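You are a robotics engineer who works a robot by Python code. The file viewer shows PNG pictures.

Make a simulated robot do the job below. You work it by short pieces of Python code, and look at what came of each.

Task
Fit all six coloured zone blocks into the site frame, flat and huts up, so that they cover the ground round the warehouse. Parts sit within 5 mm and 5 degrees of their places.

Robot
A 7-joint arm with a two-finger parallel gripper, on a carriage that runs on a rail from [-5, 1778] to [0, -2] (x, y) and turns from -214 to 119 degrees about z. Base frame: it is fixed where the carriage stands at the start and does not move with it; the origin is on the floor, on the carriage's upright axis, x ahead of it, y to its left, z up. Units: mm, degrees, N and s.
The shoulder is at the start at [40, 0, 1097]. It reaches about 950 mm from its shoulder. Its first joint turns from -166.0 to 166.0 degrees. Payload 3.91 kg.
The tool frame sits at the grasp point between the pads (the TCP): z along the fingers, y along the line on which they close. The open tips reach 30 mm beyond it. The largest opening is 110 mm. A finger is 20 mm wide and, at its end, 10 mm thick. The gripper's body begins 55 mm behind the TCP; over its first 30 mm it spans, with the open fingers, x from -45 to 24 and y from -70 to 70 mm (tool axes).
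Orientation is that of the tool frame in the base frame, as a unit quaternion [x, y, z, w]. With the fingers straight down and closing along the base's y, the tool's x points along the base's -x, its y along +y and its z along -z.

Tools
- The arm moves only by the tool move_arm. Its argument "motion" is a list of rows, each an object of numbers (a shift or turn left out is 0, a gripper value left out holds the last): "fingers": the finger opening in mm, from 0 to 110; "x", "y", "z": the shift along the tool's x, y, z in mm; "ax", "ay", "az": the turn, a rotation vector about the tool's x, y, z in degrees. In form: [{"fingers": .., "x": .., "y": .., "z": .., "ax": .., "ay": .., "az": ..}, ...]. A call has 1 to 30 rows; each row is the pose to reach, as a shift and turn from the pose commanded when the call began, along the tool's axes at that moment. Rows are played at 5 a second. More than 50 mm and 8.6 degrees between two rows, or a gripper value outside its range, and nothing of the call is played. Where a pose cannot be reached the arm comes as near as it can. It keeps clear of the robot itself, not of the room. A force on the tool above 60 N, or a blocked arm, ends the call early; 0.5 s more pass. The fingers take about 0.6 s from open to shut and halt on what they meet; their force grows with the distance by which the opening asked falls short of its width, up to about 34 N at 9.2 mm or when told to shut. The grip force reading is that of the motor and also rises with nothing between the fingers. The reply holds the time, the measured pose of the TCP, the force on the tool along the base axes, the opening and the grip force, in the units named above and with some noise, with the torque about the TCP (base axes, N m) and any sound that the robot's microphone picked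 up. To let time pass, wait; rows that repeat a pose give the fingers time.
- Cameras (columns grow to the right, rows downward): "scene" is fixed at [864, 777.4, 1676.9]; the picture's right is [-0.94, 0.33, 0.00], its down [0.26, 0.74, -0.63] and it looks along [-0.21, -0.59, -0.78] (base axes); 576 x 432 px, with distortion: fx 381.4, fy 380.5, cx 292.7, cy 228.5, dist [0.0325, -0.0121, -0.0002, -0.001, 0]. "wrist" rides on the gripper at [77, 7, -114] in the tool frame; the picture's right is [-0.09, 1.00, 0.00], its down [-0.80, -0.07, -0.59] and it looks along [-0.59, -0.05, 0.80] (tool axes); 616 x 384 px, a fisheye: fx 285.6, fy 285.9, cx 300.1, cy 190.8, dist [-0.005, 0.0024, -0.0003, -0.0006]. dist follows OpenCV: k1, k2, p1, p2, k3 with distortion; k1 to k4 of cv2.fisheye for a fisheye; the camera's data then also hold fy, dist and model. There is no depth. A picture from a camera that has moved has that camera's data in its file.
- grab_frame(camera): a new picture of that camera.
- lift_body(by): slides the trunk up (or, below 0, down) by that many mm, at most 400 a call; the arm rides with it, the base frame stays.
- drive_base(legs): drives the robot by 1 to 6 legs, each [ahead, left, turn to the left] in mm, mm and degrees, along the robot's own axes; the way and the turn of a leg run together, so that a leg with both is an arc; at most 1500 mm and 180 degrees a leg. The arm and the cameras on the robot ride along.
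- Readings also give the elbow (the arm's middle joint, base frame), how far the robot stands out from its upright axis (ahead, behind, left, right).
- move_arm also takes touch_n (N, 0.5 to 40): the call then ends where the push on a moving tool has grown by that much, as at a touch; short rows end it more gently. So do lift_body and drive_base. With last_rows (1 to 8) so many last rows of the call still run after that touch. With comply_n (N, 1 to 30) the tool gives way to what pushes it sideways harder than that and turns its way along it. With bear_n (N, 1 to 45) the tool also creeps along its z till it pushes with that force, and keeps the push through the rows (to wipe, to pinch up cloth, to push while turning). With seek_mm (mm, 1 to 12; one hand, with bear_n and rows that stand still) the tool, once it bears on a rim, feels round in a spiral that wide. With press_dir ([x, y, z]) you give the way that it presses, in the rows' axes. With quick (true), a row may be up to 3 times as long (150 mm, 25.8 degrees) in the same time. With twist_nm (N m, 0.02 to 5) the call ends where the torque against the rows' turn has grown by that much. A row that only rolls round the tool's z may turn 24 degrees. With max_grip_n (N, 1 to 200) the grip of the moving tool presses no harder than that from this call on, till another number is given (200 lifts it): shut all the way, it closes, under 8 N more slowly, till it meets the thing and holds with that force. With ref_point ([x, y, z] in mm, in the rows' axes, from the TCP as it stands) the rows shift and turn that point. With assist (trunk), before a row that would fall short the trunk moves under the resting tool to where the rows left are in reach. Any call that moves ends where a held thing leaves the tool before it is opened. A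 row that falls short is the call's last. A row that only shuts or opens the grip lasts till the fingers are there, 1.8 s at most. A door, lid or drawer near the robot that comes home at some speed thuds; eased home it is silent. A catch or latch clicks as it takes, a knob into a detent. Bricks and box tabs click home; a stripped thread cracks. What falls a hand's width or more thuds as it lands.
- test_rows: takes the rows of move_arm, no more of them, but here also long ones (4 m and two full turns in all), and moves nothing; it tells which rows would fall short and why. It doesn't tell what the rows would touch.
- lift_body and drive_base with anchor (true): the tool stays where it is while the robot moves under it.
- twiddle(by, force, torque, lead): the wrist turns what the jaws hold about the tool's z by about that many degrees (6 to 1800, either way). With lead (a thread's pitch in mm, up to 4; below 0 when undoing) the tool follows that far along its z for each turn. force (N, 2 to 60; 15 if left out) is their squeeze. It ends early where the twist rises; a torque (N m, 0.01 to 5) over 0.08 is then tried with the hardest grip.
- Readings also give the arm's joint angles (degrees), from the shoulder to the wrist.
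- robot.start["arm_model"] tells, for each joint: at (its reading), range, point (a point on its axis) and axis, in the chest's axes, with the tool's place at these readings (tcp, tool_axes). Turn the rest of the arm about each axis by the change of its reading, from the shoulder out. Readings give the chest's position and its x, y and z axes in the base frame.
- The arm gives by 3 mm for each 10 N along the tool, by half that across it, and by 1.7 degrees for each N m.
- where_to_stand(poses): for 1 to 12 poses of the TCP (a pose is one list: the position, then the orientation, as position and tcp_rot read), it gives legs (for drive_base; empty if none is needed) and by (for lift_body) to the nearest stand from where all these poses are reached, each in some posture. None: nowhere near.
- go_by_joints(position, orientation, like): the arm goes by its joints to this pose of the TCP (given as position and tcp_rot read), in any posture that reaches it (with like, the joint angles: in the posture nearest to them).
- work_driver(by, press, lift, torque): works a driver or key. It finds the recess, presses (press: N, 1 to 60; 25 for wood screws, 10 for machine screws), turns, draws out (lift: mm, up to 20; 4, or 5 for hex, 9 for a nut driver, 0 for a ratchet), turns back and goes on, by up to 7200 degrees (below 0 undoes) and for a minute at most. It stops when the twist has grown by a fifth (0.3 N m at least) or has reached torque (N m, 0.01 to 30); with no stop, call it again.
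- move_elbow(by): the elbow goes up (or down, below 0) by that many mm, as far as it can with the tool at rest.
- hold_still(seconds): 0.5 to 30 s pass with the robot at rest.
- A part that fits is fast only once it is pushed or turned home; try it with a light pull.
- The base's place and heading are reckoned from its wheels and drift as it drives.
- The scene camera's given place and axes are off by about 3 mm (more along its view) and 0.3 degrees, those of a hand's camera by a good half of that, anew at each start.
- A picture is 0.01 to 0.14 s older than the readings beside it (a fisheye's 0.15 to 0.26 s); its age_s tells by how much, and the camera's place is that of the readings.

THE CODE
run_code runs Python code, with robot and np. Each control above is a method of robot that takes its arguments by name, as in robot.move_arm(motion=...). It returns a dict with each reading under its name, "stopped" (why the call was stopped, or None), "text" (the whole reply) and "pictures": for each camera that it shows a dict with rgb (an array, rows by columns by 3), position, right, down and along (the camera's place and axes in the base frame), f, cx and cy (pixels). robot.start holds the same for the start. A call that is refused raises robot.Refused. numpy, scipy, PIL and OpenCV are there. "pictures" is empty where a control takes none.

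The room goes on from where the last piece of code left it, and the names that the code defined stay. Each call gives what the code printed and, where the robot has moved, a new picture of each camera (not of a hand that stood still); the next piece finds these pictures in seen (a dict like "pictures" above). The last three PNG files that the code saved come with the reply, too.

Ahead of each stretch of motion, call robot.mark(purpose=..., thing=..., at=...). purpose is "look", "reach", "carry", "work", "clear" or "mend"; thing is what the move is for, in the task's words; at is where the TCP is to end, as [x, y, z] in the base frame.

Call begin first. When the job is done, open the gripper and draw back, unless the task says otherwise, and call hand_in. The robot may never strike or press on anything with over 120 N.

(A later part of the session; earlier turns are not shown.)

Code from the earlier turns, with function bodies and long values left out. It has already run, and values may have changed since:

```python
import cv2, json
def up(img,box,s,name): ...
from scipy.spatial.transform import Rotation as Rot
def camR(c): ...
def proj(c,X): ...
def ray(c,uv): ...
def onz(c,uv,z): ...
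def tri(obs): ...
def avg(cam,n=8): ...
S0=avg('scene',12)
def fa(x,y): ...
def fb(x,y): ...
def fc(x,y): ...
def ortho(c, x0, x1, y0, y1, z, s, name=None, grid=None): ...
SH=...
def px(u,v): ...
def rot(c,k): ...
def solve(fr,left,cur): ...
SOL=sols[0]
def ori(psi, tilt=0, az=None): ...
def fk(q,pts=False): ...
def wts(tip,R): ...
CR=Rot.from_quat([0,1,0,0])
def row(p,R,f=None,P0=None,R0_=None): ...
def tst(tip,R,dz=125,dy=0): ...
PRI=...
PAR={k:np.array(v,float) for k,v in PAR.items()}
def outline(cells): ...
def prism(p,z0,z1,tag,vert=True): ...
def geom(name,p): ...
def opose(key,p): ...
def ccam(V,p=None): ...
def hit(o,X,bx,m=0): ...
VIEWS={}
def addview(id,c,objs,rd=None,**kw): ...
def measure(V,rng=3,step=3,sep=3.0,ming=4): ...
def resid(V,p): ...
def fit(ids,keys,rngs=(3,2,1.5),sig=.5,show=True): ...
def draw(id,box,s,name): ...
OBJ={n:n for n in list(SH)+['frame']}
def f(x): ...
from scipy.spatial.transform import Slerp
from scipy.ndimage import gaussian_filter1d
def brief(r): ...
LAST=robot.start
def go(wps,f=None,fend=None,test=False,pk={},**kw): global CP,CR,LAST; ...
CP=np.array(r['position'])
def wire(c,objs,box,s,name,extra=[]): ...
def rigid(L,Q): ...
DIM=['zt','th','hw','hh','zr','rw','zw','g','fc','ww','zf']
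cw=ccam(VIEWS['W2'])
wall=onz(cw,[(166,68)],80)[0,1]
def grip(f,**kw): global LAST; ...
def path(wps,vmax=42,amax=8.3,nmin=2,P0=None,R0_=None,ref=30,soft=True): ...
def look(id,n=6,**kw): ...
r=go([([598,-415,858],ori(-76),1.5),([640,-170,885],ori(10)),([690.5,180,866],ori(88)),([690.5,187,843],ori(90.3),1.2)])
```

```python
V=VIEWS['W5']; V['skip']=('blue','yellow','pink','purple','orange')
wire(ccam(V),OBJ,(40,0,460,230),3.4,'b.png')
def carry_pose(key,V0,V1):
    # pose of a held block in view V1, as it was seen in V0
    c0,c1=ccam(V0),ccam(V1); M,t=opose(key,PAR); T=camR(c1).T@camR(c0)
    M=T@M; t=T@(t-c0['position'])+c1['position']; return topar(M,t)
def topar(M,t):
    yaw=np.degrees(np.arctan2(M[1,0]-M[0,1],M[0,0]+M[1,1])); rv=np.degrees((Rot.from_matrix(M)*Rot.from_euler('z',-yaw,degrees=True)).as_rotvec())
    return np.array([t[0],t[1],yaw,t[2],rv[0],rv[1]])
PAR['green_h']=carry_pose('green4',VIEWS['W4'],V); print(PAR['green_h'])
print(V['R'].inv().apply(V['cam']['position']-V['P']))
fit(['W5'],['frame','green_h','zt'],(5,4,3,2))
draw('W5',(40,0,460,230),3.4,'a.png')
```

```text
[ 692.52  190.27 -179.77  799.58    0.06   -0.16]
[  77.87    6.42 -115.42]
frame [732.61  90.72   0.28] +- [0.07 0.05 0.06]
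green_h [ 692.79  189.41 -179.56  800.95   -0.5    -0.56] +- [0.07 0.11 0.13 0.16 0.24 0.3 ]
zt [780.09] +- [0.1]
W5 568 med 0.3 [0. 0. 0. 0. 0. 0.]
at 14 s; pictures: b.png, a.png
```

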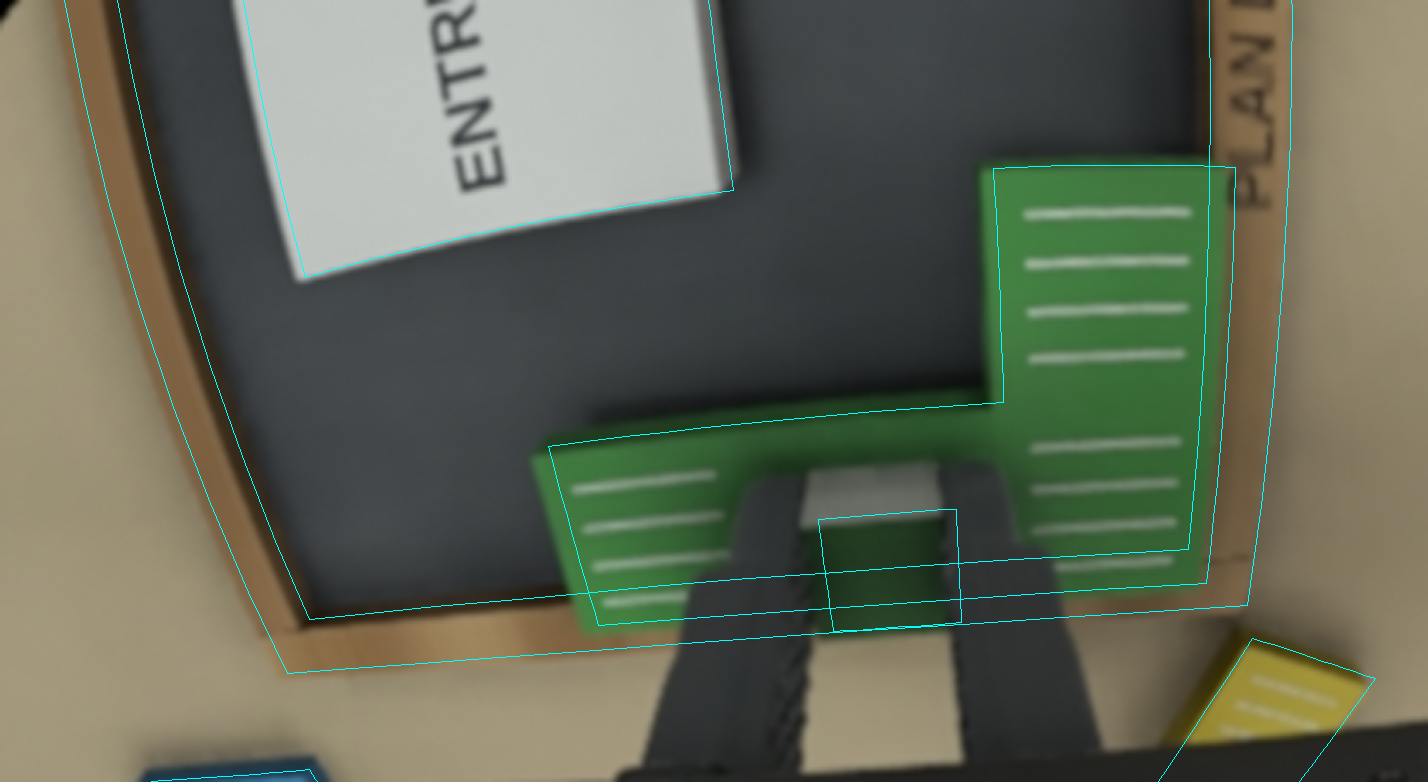

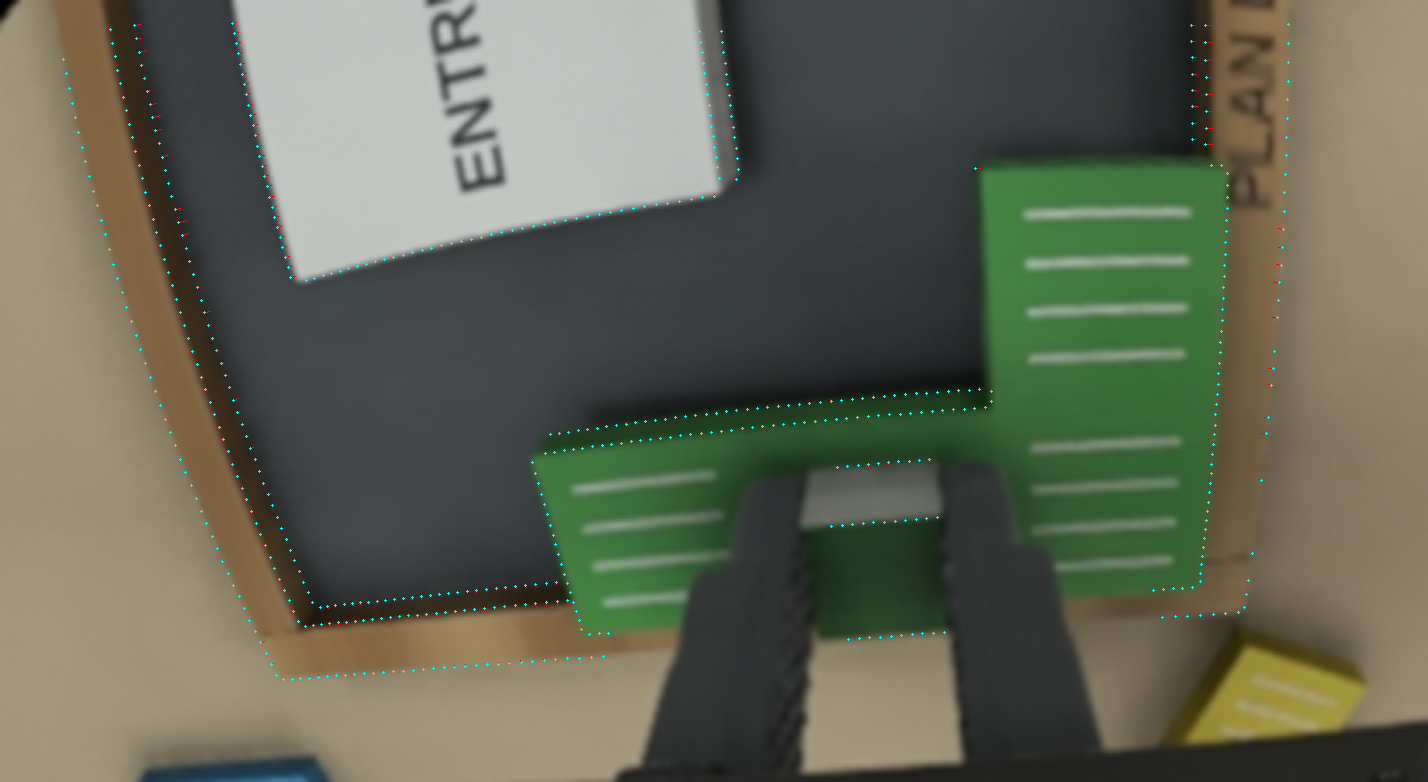

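```python
PAR['c'][0]=40
for i in ('W1','W2','W3','W4','W5'): PRI[i]=([0]*6,[.7]*3+[.1]*3)
ALLV=['S0','W0','W3','W4','W5']
fit(ALLV,list(SH)+['frame','green3','green4','green_h','he','sc']+ALLV+DIM,(2,1.5,1.5))
draw('W5',(40,0,460,230),3.4,'a.png')
for i in ('W3','W4','W5'):
    V=VIEWS[i]; print(V['R'].inv().apply(V['cam']['position']-V['P']),V['cam']['age_s'])
print(fk(LAST['joint angles'])[0]+LAST['chest position'],LAST['position'],seen['wrist']['position'],V['cam']['position'])
print(np.abs(cv2.blur(seen['wrist']['rgb']-V['cam']['rgbf'],(3,3))).max())
def inframe(key):
    M,t=opose('frame',PAR); M2,t2=opose(key,PAR); return topar(M.T@M2,M.T@(t2-t))
print(inframe('green_h'),carry_pose('green4',VIEWS['W4'],V))
```

```text
blue [877.66 325.45   3.36] +- [1.42 1.58 0.54]
orange [ 946.7  -138.95   15.6 ] +- [1.61 2.14 1.2 ]
pink [696.96 547.28 -17.09] +- [1.64 1.57 0.48]
yellow [616.35 301.84 -22.86] +- [1.21 1.19 0.49]
purple [ 657.23 -161.78  -32.61] +- [1.98 1.53 2.73]
green [ 640.55 -347.52   14.93] +- [1.31 1.16 0.3 ]
frame [731.33  91.03   0.25] +- [1.01 1.14 0.15]
green3 [ 599.86 -426.12    9.29] +- [1.22 1.28 0.2 ]
green4 [ 598.45 -426.07    9.2 ] +- [1.23 1.28 0.19]
green_h [ 691.69  189.06 -179.48  800.91   -0.34   -0.54] +- [1.01 1.09 0.2  2.02 0.26 0.3 ]
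he [ 0.51 -0.77 -1.81  0.04  0.27 -0.01] +- [0.9  1.33 1.8  0.08 0.1  0.12]
sc [-1.29  1.86 -1.46  0.07 -0.1   0.18] +- [2.47 2.18 2.75 0.1  0.13 0.17]
zt [779.25] +- [2.03]
th [8.73] +- [0.13]
hw [10.74] +- [0.05]
hh [20.26] +- [0.11]
zr [14.78] +- [0.29]
rw [14.01] +- [0.09]
zw [27.16] +- [0.36]
g [0.41] +- [0.06]
fc [0.87] +- [0.25]
ww [39.61] +- [0.11]
zf [5.77] +- [0.33]
S0 257 med 0.1 
W0 220 med 0.13 [ 0.01 -0.02  0.01  0.03  0.01  0.01]
W3 212 med 0.14 [ 0.    0.79 -1.06 -0.05  0.02  0.01]
W4 186 med 0.15 [-0.   -0.35  0.48 -0.01  0.01  0.  ]
W5 564 med 0.12 [ 0.03 -0.47  0.42  0.02  0.03 -0.04]
[  77.49    7.23 -113.51] 0.199
[  77.73    7.82 -115.12] 0.198
[  77.87    6.42 -115.42] 0.181
[690.13 186.33 843.67] [690.9, 187.1, 843.7] [685.2 108.7 958.8] [685.2 108.7 958.8]
9.240742
[ -39.21   98.2  -179.74   21.66   -0.35   -0.54] [ 691.74  189.21 -179.44  800.88    0.03   -0.17]
at 14 s; pictures: a.png
```

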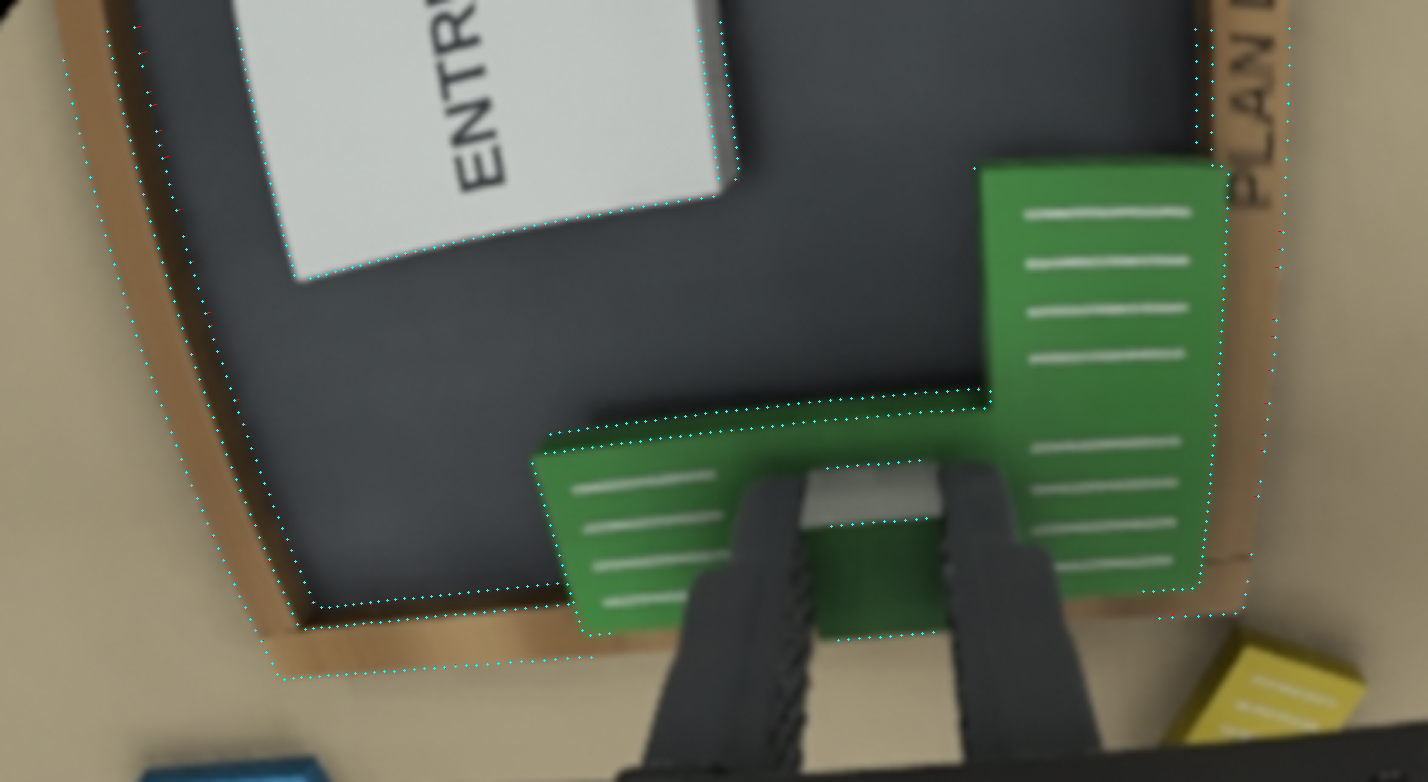

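```python
WV=[VIEWS[i] for i in ('W0','W1','W2','W3','W4','W5')]
HEP=np.array([77.2,6.8,-113.8]); U,_,Vt=np.linalg.svd(np.mean([V['R'].inv().apply(V['M']) for V in WV],0)); HEM=U@Vt
def fromtcp(V):
    Rc=Rot.from_matrix(V['M'].T@HEM); R=Rot.concatenate([Rc,V['R']]).mean()
    V['raw']=dict(V['cam']); V['R']=R; V['M']=R.apply(HEM); V['cam']=dict(V['cam']); V['cam']['position']=V['P']+R.apply(HEP)
    PAR[V['id']]=np.zeros(6); PRI[V['id']]=([0]*6,[.5]*3+[.1]*3)
for V in WV: fromtcp(V)
def look(id,n=6,**kw):
    c=avg('wrist',n); V=addview(id,c,OBJ,LAST,**kw); fromtcp(V); V['CP']=CP.copy(); V['CR']=CR; return V
fit(ALLV,list(SH)+['frame','green3','green4','green_h','he','sc']+ALLV+DIM,(4,2,1.5))
e=inframe('green_h'); print(e)
if abs(e[0]+39.2)<.4 and abs(e[1]-98.2)<.4:
    p=CP.copy()
    go([(p+[-.5,1.3,-5],ori(90.05),1),(p+[-.5,1.3,-11],ori(90.05),1.3),(p+[-1.6,2.5,-14],ori(90.05),1),(p+[-1.6,2.5,-15.8],ori(90.05),1)],touch_n=5)
    OBJ['green']='green_p'; V=look('W6',skip=('blue','yellow','pink','purple','orange')); PAR['green_p']=carry_pose('green_h',VIEWS['W5'],V)
    fit(['W6'],['W6','green_p'],(3,2)); print(inframe('green_p')); draw('W6',(40,0,460,230),3.4,'a.png')
```

```text
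blue [876.81 325.83   3.37] +- [1.37 1.57 0.54]
orange [ 945.72 -138.35   15.6 ] +- [1.58 2.13 1.2 ]
pink [696.14 547.59 -17.09] +- [1.61 1.55 0.48]
yellow [615.55 302.22 -22.9 ] +- [1.18 1.18 0.49]
purple [ 656.35 -161.28  -32.58] +- [1.97 1.53 2.73]
green [ 639.69 -347.31   14.91] +- [1.32 1.17 0.3 ]
frame [730.49  91.44   0.24] +- [0.97 1.13 0.15]
green3 [ 599.04 -425.94    9.27] +- [1.11 1.18 0.2 ]
green4 [ 597.52 -426.39    9.31] +- [1.11 1.18 0.19]
green_h [ 690.91  189.43 -179.49  800.4    -0.28   -0.54] +- [0.97 1.08 0.2  2.   0.26 0.31]
he [ 0.7  -0.9  -2.36  0.06  0.2  -0.06] +- [0.87 1.33 1.79 0.09 0.1  0.12]
sc [-0.97  2.29 -1.01  0.07 -0.07  0.17] +- [2.47 2.18 2.71 0.1  0.13 0.17]
zt [778.88] +- [2.01]
th [8.74] +- [0.13]
hw [10.73] +- [0.05]
hh [20.27] +- [0.1]
zr [14.7] +- [0.28]
rw [14.01] +- [0.09]
zw [27.04] +- [0.34]
g [0.43] +- [0.06]
fc [0.78] +- [0.24]
ww [39.59] +- [0.11]
zf [5.71] +- [0.32]
S0 257 med 0.1 
W0 227 med 0.12 [ 0.05 -0.1   0.09  0.06 -0.    0.  ]
W3 213 med 0.14 [ 0.    0.19 -0.26 -0.04  0.02  0.02]
W4 188 med 0.15 [-0.   -0.1   0.13 -0.02  0.01  0.01]
W5 565 med 0.12 [ 0.02 -0.08 -0.05  0.02  0.02 -0.04]
[ -39.17   98.16 -179.74   21.52   -0.28   -0.54]
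8 rows
t 15.6 stop None pos [687.8, 188.6, 828.4] dpos [-1.1 -0.9  1.2] drot [-0.   -0.    0.27] F [0.0, -0.7, 1.9] Tq [-0.06, -0.01, 0.0] w 21.1 33.6 q [-6.4, 57.5, 20.2, 60.2, -18.6, 65.2, -64.7] chest [-0.4, -0.5, 977.5]
  > joints allow a turn about the tool's z of: [270.0, -120.0]
green_p [ 689.59  191.64 -179.74  784.64    0.33   -0.81] +- [0.09 0.11 0.12 0.16 0.22 0.26]
W6 613 med 0.13 [-1.42 -0.03  0.63 -0.06 -0.06 -0.06]
[ -40.48  100.37 -179.99    5.76    0.32   -0.81]
at 16 s; pictures: scene, wrist, a.png
```

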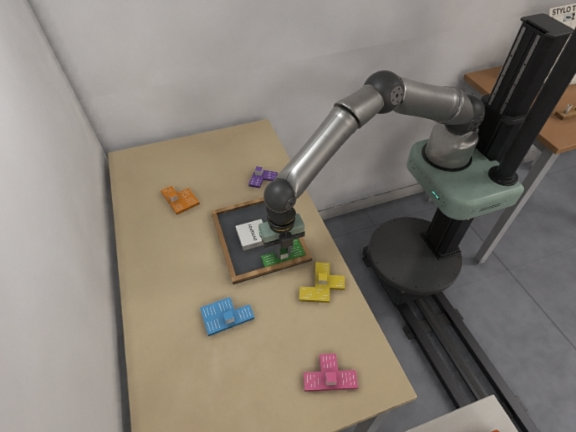

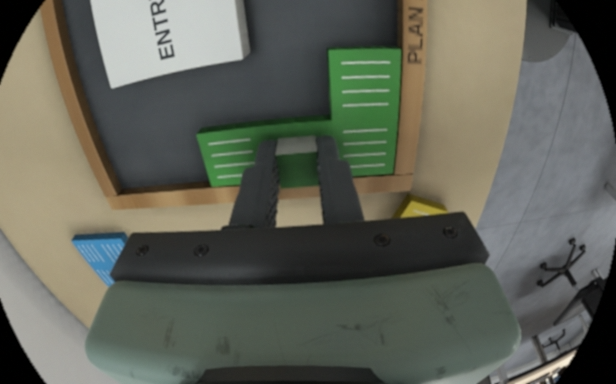

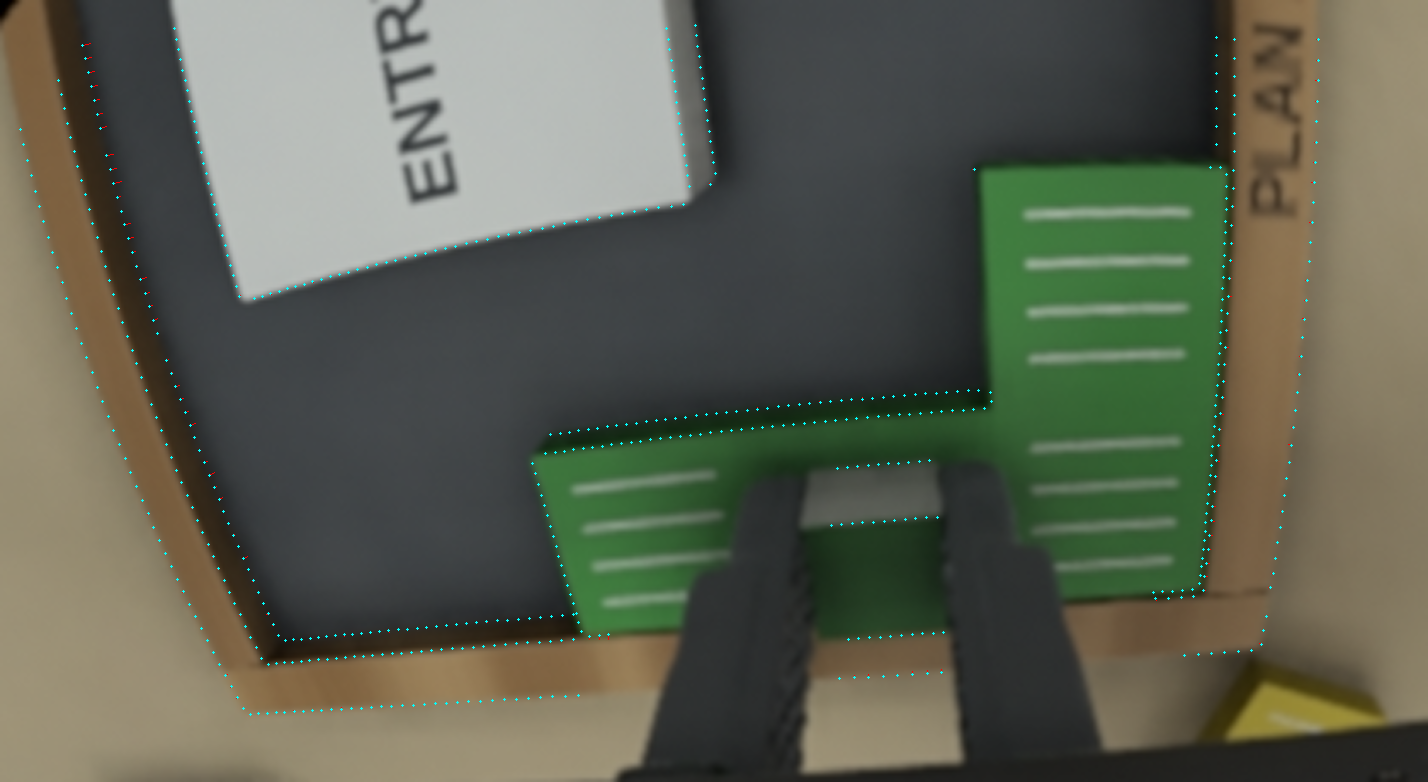

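```python
def go(wps,f=None,fend=None,fstart=None,test=False,pk={},**kw):
    global CP,CR,LAST
    ps=path(wps,**pk); rows=[row(p,R,f) for p,R in ps]
    if fstart is not None: rows=[{'fingers':float(fstart)}]+rows
    if fend is not None: rows.append(row(*ps[-1],fend))
    t=robot.test_rows(motion=rows)['text']
    if test or 'every row is in reach' not in t: print(len(rows),t); return None
    r=robot.move_arm(motion=rows,**kw); CP,CR=np.array(wps[-1][0],float),wps[-1][1]; LAST=r; print(len(rows),'rows'); brief(r)
    if r['stopped']: CP=np.array(r['position'])
    return r
def fromcmd(V):
    V['P']=.75*V['CP']+.25*V['P']; V['R']=Rot.concatenate([V['CR'],V['R']]).mean(); V['M']=V['R'].apply(HEM); V['cam']['position']=V['P']+V['R'].apply(HEP)
def look(id,n=6,only=None,**kw):
    c=avg('wrist',n); V=addview(id,c,OBJ,LAST,**kw); fromtcp(V); V['CP']=CP.copy(); V['CR']=CR; fromcmd(V)
    if only: V['skip']=[n for n in OBJ if n not in only]
    if BASE: V['base']=BASE
    return V
BASE=None
for i in ('W4','W5','W6'): fromcmd(VIEWS[i]); PAR[i]=np.zeros(6)
robot.mark(purpose='clear',thing='green zone block',at=[689,183,862])
go([(CP+[0,0,22],CR,1.3),(CP+[0,-7,35],CR,.7)],fstart=40,pk=dict(soft=False))
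PAR['green_in']=PAR['green_p'][:3].copy(); OBJ['green']='green_in'
g=PAR['purple']; R=ori(g[2]+90)
robot.mark(purpose='reach',thing='purple zone block',at=[float(g[0]),float(g[1]),822])
go([([g[0]+5,g[1]+45,868],ori(g[2]+94)),([g[0],g[1],850],R,1)])
V=look('W7',only=['purple','frame']); wire(ccam(V),OBJ,(100,0,500,230),3.6,'a.png')
```

```text
5 rows
t 17.3 stop None pos [689.5, 181.2, 860.9] dpos [ 0.6 -1.3 -1.3] drot [ 0.16  0.   -0.05] F [0.3, 0.7, 0.5] Tq [-0.01, 0.0, 0.02] w 39.8 0.1 q [-5.7, 55.0, 20.6, 59.4, -17.9, 68.3, -65.4] chest [-0.2, -0.5, 977.4]
  > joints allow a turn about the tool's z of: [260.0, -120.0]
12 rows
t 20.0 stop None pos [657.2, -162.2, 849.3] dpos [ 0.85 -0.92 -0.7 ] drot [ 0.16 -0.05 -0.04] F [-0.6, 0.0, 0.0] Tq [-0.02, 0.02, 0.0] w 39.8 0.1 q [22.2, 48.4, 12.8, 72.6, -10.8, 60.0, -65.5] chest [-0.3, -0.5, 977.5]
  > joints allow a turn about the tool's z of: [270.0, -130.0]
at 20 s; pictures: scene, wrist, a.png
```

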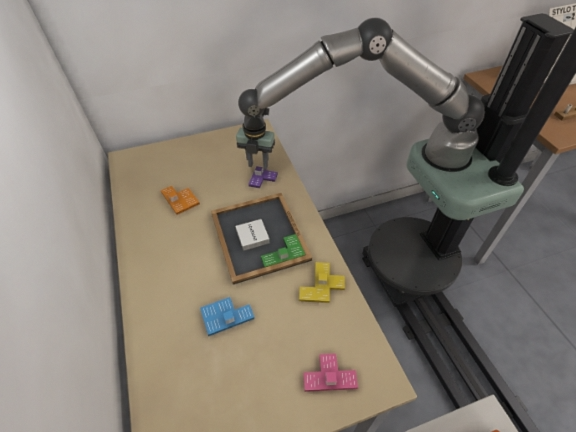

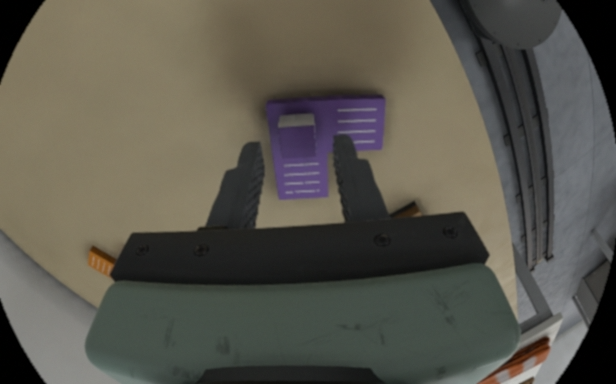

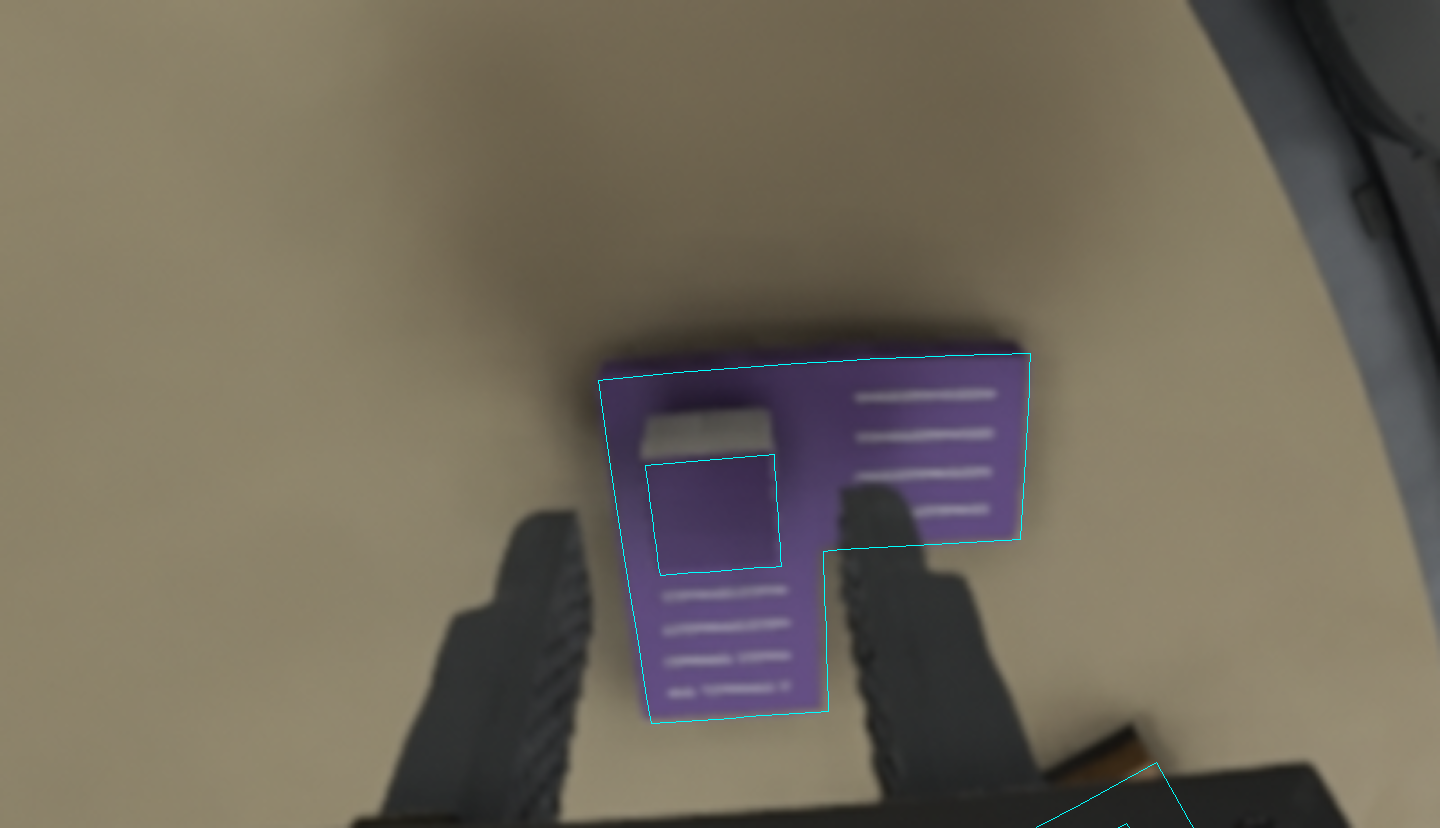

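```python
S3=avg('scene',10)
d=np.abs(S3['rgbf']/S3['rgbf'].mean()*S0['rgbf'].mean()-S0['rgbf']).max(-1); up(np.clip(d*5,0,255).astype(np.uint8),(140,110,380,405),3,'b.png')
cw=ccam(VIEWS['W7']); print(onz(cw,(np.array([(1141,738)])+.5)/3.6-.5+[100,0],793.5),onz(cw,(np.array([(1133,724)])+.5)/3.6-.5+[100,0],779))
addview('S3',S3,OBJ); wire(ccam(VIEWS['S3']),OBJ,(200,160,330,290),9,'a.png')
wire(cw,OBJ,(370,185,440,235),14,'c.png')
```

```text
[[616.51 -53.15 793.5 ]] [[617.26 -44.3  779.  ]]
at 20 s; pictures: b.png, a.png, c.png
```

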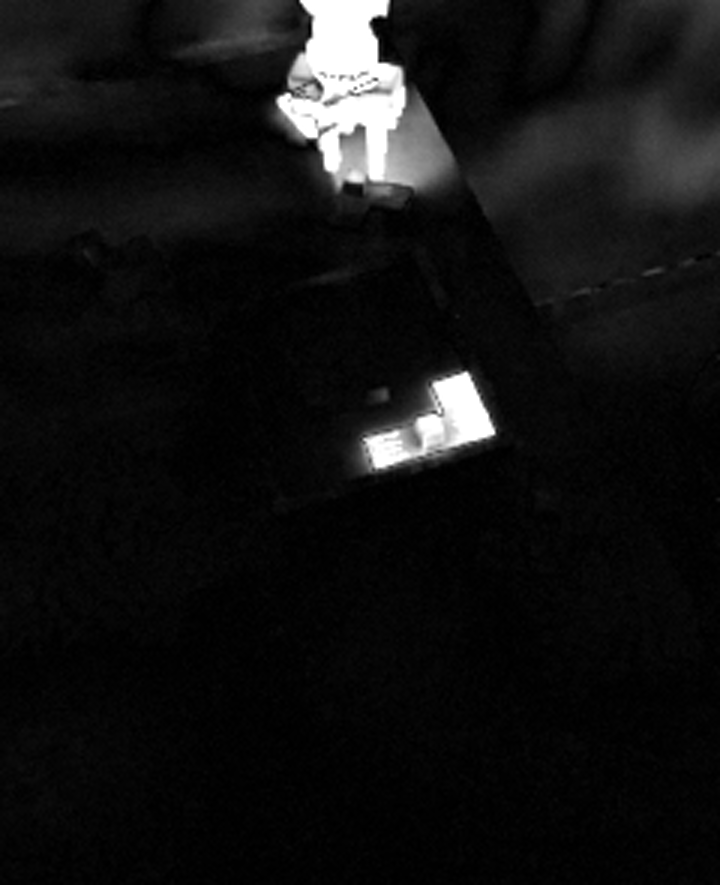

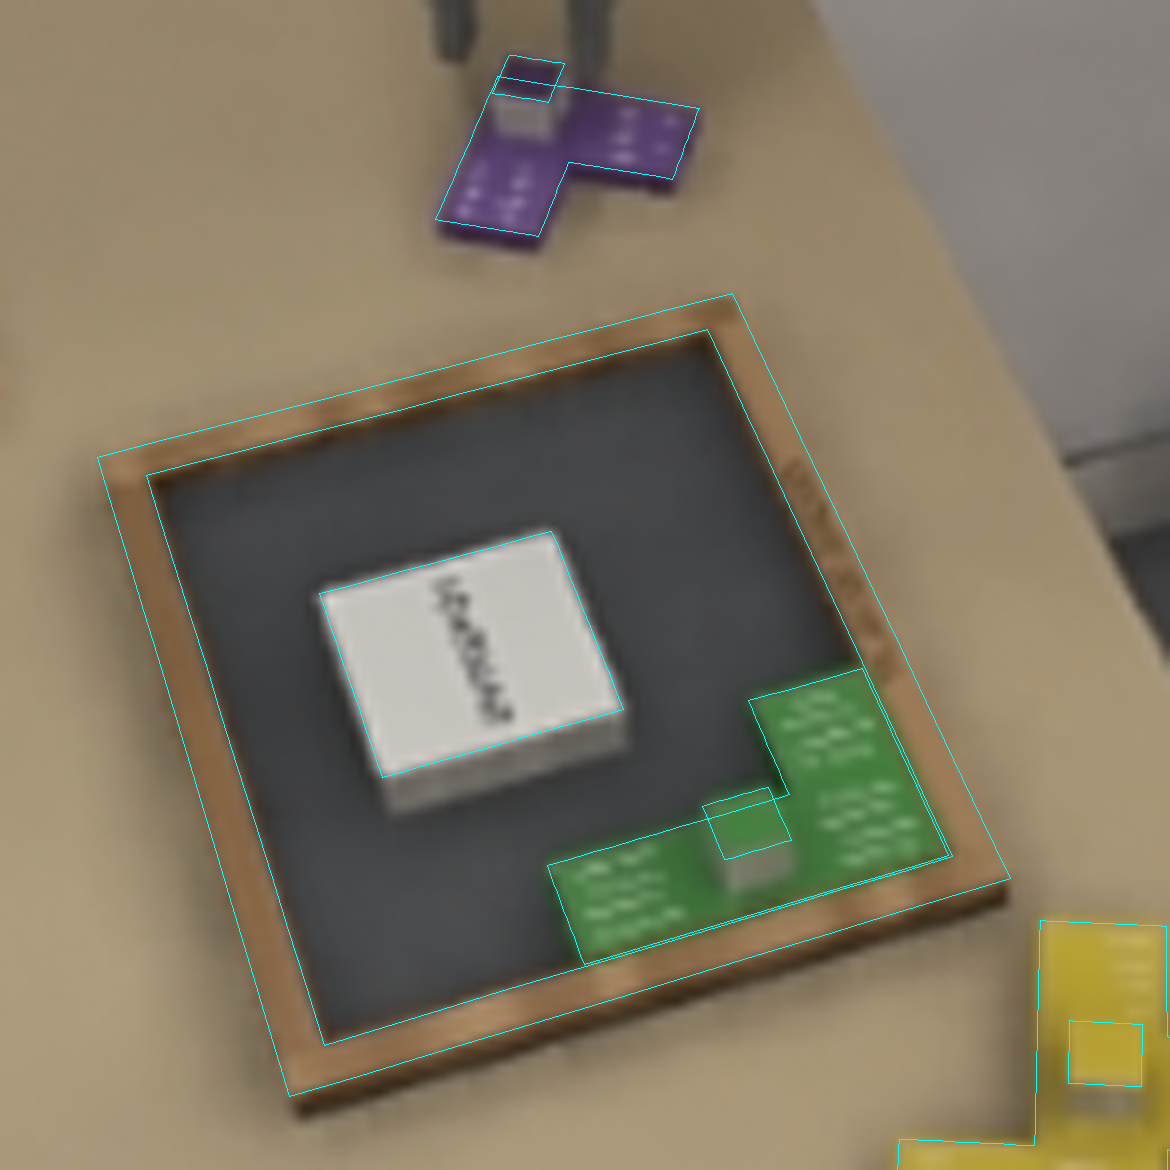

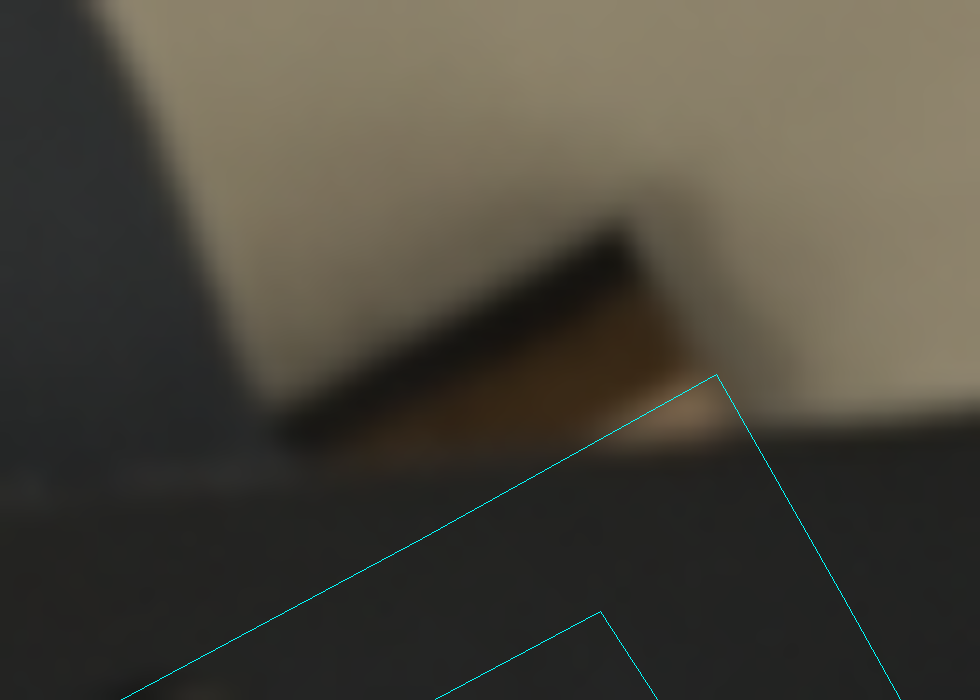

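```python
fit(['W7'],['purple'],(3,2,1.5))
def fpose(lx,ly,yaw):
    M,t=opose('frame',PAR); p=M@[lx,ly,0]+t; return np.array([p[0],p[1],PAR['frame'][2]+yaw])
def nominal(n):
    (i,j),k=SOL[n]; return np.array([(i-2)*40.,(j-2.5)*40.,90.*k])
def shifted(cur,want,dz,P=None,R=None):
    # TCP pose that takes the held block from the plane pose cur to want
    P=CP if P is None else P; R=CR if R is None else R
    Rz=Rot.from_euler('z',(want[2]-cur[2]+180)%360-180,degrees=True)
    return Rz.apply(P-[cur[0],cur[1],0])+[want[0],want[1],dz],Rz*R
L=lambda p:[float(round(x,1)) for x in p]
g=PAR['purple']; R=ori(g[2]+90)
r=go([([g[0],g[1],822],R)],fend=0,pk=dict(soft=False))
assert r and not r['stopped'] and 19<r['grip_width']<23
PAR['purple2']=g.copy(); OBJ['purple']='purple2'; V=look('W8',only=['purple']); fit(['W8'],['purple2'],(3,2,1.5))
p,R=shifted(PAR['purple2'],fpose(*(nominal('purple')+[.2,-.3,0])),0)
robot.mark(purpose='carry',thing='purple zone block',at=L(p+[0,0,6]))
r=go([(CP+[2,4,30],CR,1.2),(p+[-3,-8,46],R),(p+[0,0,32],R,1)])
OBJ['purple']='purple_h'; V=look('W9',only=['purple','frame','green']); PAR['purple_h']=carry_pose('purple2',VIEWS['W8'],V)
def heldprior(k): q=PAR[k]; PRI[k]=(q.copy(),[5,5,3,3,.15,.15])
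heldprior('purple_h')
fit(['W9'],['W9','purple_h'],(3,2,1.5)); print(inframe('purple_h')); draw('W9',(90,0,510,230),3.4,'a.png')
```

```text
purple [ 656.45 -162.22  -33.42] +- [0.07 0.05 0.1 ]
W7 209 med 0.2 [0. 0. 0. 0. 0. 0.]
4 rows
t 21.5 stop None pos [657.0, -162.9, 819.8] dpos [ 0.55 -0.68 -2.2 ] drot [ 0.16 -0.05 -0.27] F [-0.2, -0.2, 0.9] Tq [-0.01, -0.01, -0.01] w 20.8 33.8 q [21.8, 50.7, 12.2, 73.1, -11.0, 57.3, -64.4] chest [-0.3, -0.5, 977.5]
  > joints allow a turn about the tool's z of: [270.0, -130.0]
purple2 [ 657.06 -161.66  -33.05] +- [0.07 0.06 0.1 ]
W8 141 med 0.18 [0. 0. 0. 0. 0. 0.]
10 rows
t 23.7 stop None pos [732.2, -9.6, 852.6] dpos [ 1.28  0.06 -1.4 ] drot [-0.16 -0.16 -0.03] F [0.8, -0.6, 0.4] Tq [-0.01, 0.01, 0.01] w 20.8 34.4 q [9.0, 58.7, 19.1, 53.1, -17.4, 70.4, -82.7] chest [-0.2, -0.5, 977.5]
  > joints allow a turn about the tool's z of: [280.0, -100.0]
purple_h [732.59 -10.82   0.28 812.26  -0.25  -0.08] +- [0.18 0.18 0.13 0.38 0.13 0.15]
W9 517 med 0.2 [-0.79 -0.92 -0.07  0.01 -0.09 -0.03]
[   1.66 -102.27    0.03   33.38   -0.25   -0.08]
at 24 s; pictures: scene, wrist, a.png
```

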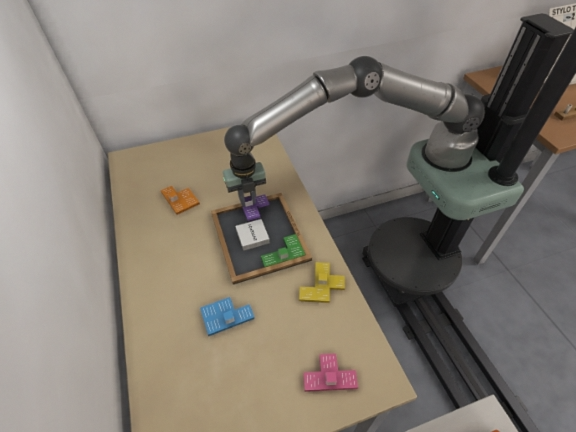

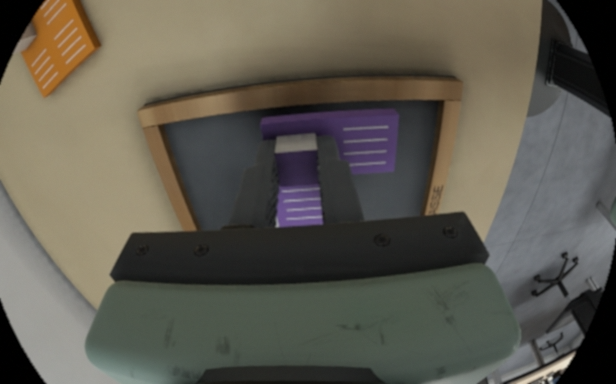

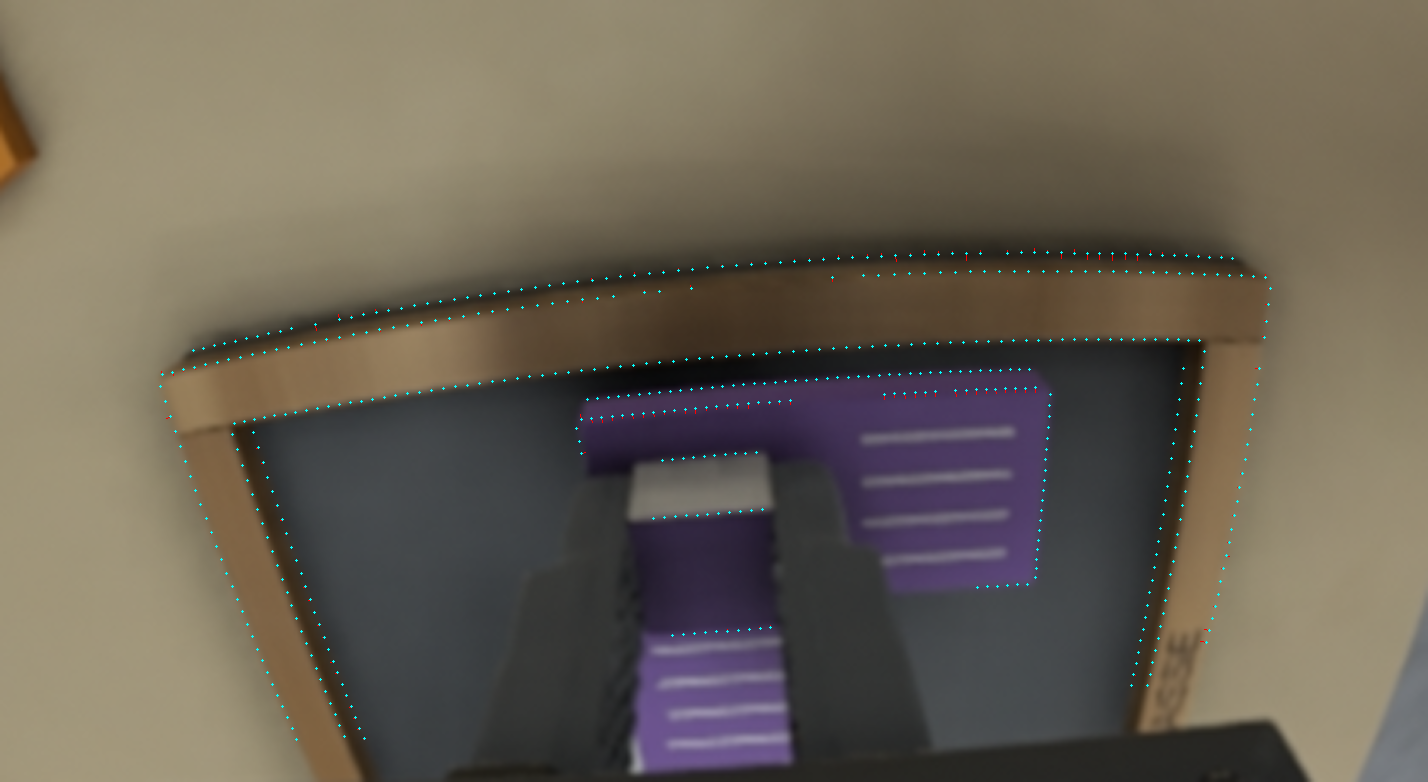

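```python
VIEWS['W9']['notag']=('ob',)
VIEWS['W6']['objs']['green']='green_in'
PRI['green_h']=(carry_pose('green4',VIEWS['W4'],VIEWS['W5']),[5,5,3,3,.15,.15])
VIEWS['W9']['skip']=['blue','pink','yellow','green']
wire(ccam(VIEWS['W9']),OBJ,(0,0,160,130),7,'b.png')
fit(['W9'],['orange'],(3,2))
ALLV=['S0','W0','W3','W4','W5','W6','W7','W8','W9']
for i in ALLV[1:]: PRI[i]=([0]*6,[.7]*3+[.12]*3)
fit(ALLV,list(SH)+['frame','green3','green4','green_h','green_in','purple2','purple_h','he','sc']+ALLV+DIM,(2,1.5))
print(inframe('purple_h'),inframe('green_in'),inframe('green_h'))
def intool(key,id):
    V=VIEWS[id]; c=ccam(V); c0=ccam({k:v for k,v in V.items() if k not in('id','base')}); M,t=opose(key,PAR); T=camR(c0).T@camR(c)
    t=T@(t-c['position'])+c0['position']; return V['R'].inv().apply(t-V['P'])
for k,i in [('green4','W4'),('green_h','W5'),('green_in','W6'),('purple2','W8'),('purple_h','W9')]: print(k,intool(k,i))
draw('W8',(220,80,420,230),7,'a.png'); draw('W9',(220,60,420,230),7,'c.png')
```

```text
orange [ 944.82 -138.36   15.7 ] +- [0.24 0.64 0.49]
W9 482 med 0.16 [-0.79 -0.92 -0.07  0.01 -0.09 -0.03]
blue [876.04 325.76   3.38] +- [1.11 1.32 0.53]
orange [ 944.19 -138.19   15.86] +- [0.98 1.37 0.35]
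pink [695.51 547.39 -17.1 ] +- [1.4  1.29 0.47]
yellow [614.86 302.12 -22.99] +- [1.04 1.05 0.44]
purple [ 656.   -162.08  -33.31] +- [0.94 1.09 0.2 ]
green [ 639.1  -347.15   14.95] +- [1.17 1.07 0.3 ]
frame [729.76  91.49   0.26] +- [0.79 0.98 0.13]
green3 [ 599.06 -425.56    9.36] +- [1.12 1.18 0.2 ]
green4 [ 598.01 -425.38    9.43] +- [1.12 1.18 0.19]
green_h [ 690.19  189.34 -179.35  800.19   -0.05   -0.08] +- [0.83 0.94 0.16 1.45 0.13 0.13]
green_in [ 688.99  191.43 -179.47] +- [0.83 0.94 0.15]
purple2 [ 656.78 -161.96  -32.95] +- [1.09 1.23 0.21]
purple_h [731.92 -10.86   0.28 811.91  -0.25  -0.08] +- [0.78 1.   0.18 1.48 0.13 0.15]
he [ 0.75 -1.47 -2.26  0.02  0.22 -0.11] +- [0.76 1.08 1.34 0.07 0.09 0.11]
sc [-0.83  2.91 -0.09  0.11 -0.05  0.17] +- [2.31 2.05 2.25 0.1  0.11 0.13]
zt [778.37] +- [1.46]
th [9.08] +- [0.1]
hw [10.71] +- [0.03]
hh [20.13] +- [0.07]
zr [14.96] +- [0.24]
rw [13.88] +- [0.05]
zw [27.27] +- [0.29]
g [0.52] +- [0.04]
fc [0.81] +- [0.13]
ww [39.57] +- [0.08]
zf [5.95] +- [0.24]
S0 259 med 0.1 
W0 236 med 0.14 [ 0.01 -0.19  0.13  0.1   0.    0.04]
W3 212 med 0.18 [ 0.    0.18 -0.24 -0.03  0.02  0.01]
W4 190 med 0.16 [-0.   -0.42  0.56 -0.02  0.02  0.01]
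W5 562 med 0.11 [ 0.3   0.41 -0.33 -0.05  0.06 -0.04]
W6 608 med 0.14 [-0.21  0.17 -0.42 -0.06  0.02 -0.12]
W7 210 med 0.17 [ 0.34  0.23 -0.12  0.01  0.01 -0.01]
W8 141 med 0.16 [-0.   -0.19  0.26 -0.04  0.01  0.01]
W9 481 med 0.13 [-0.32 -0.44 -0.03  0.08 -0.07  0.05]
[   1.69 -102.36    0.01   33.54   -0.25   -0.08] [ -40.31  100.12 -179.73    5.95   -0.     -0.  ] [ -39.11   98.03 -179.61   21.82   -0.05   -0.08]
green4 [-2.11 -0.06 43.78]
green_h [-1.93 -0.04 43.57]
green_in [-2.08 -0.17 43.71]
purple2 [-0.29  0.04 42.81]
purple_h [ 0.52 -0.18 41.38]
at 24 s; pictures: b.png, a.png, c.png
```

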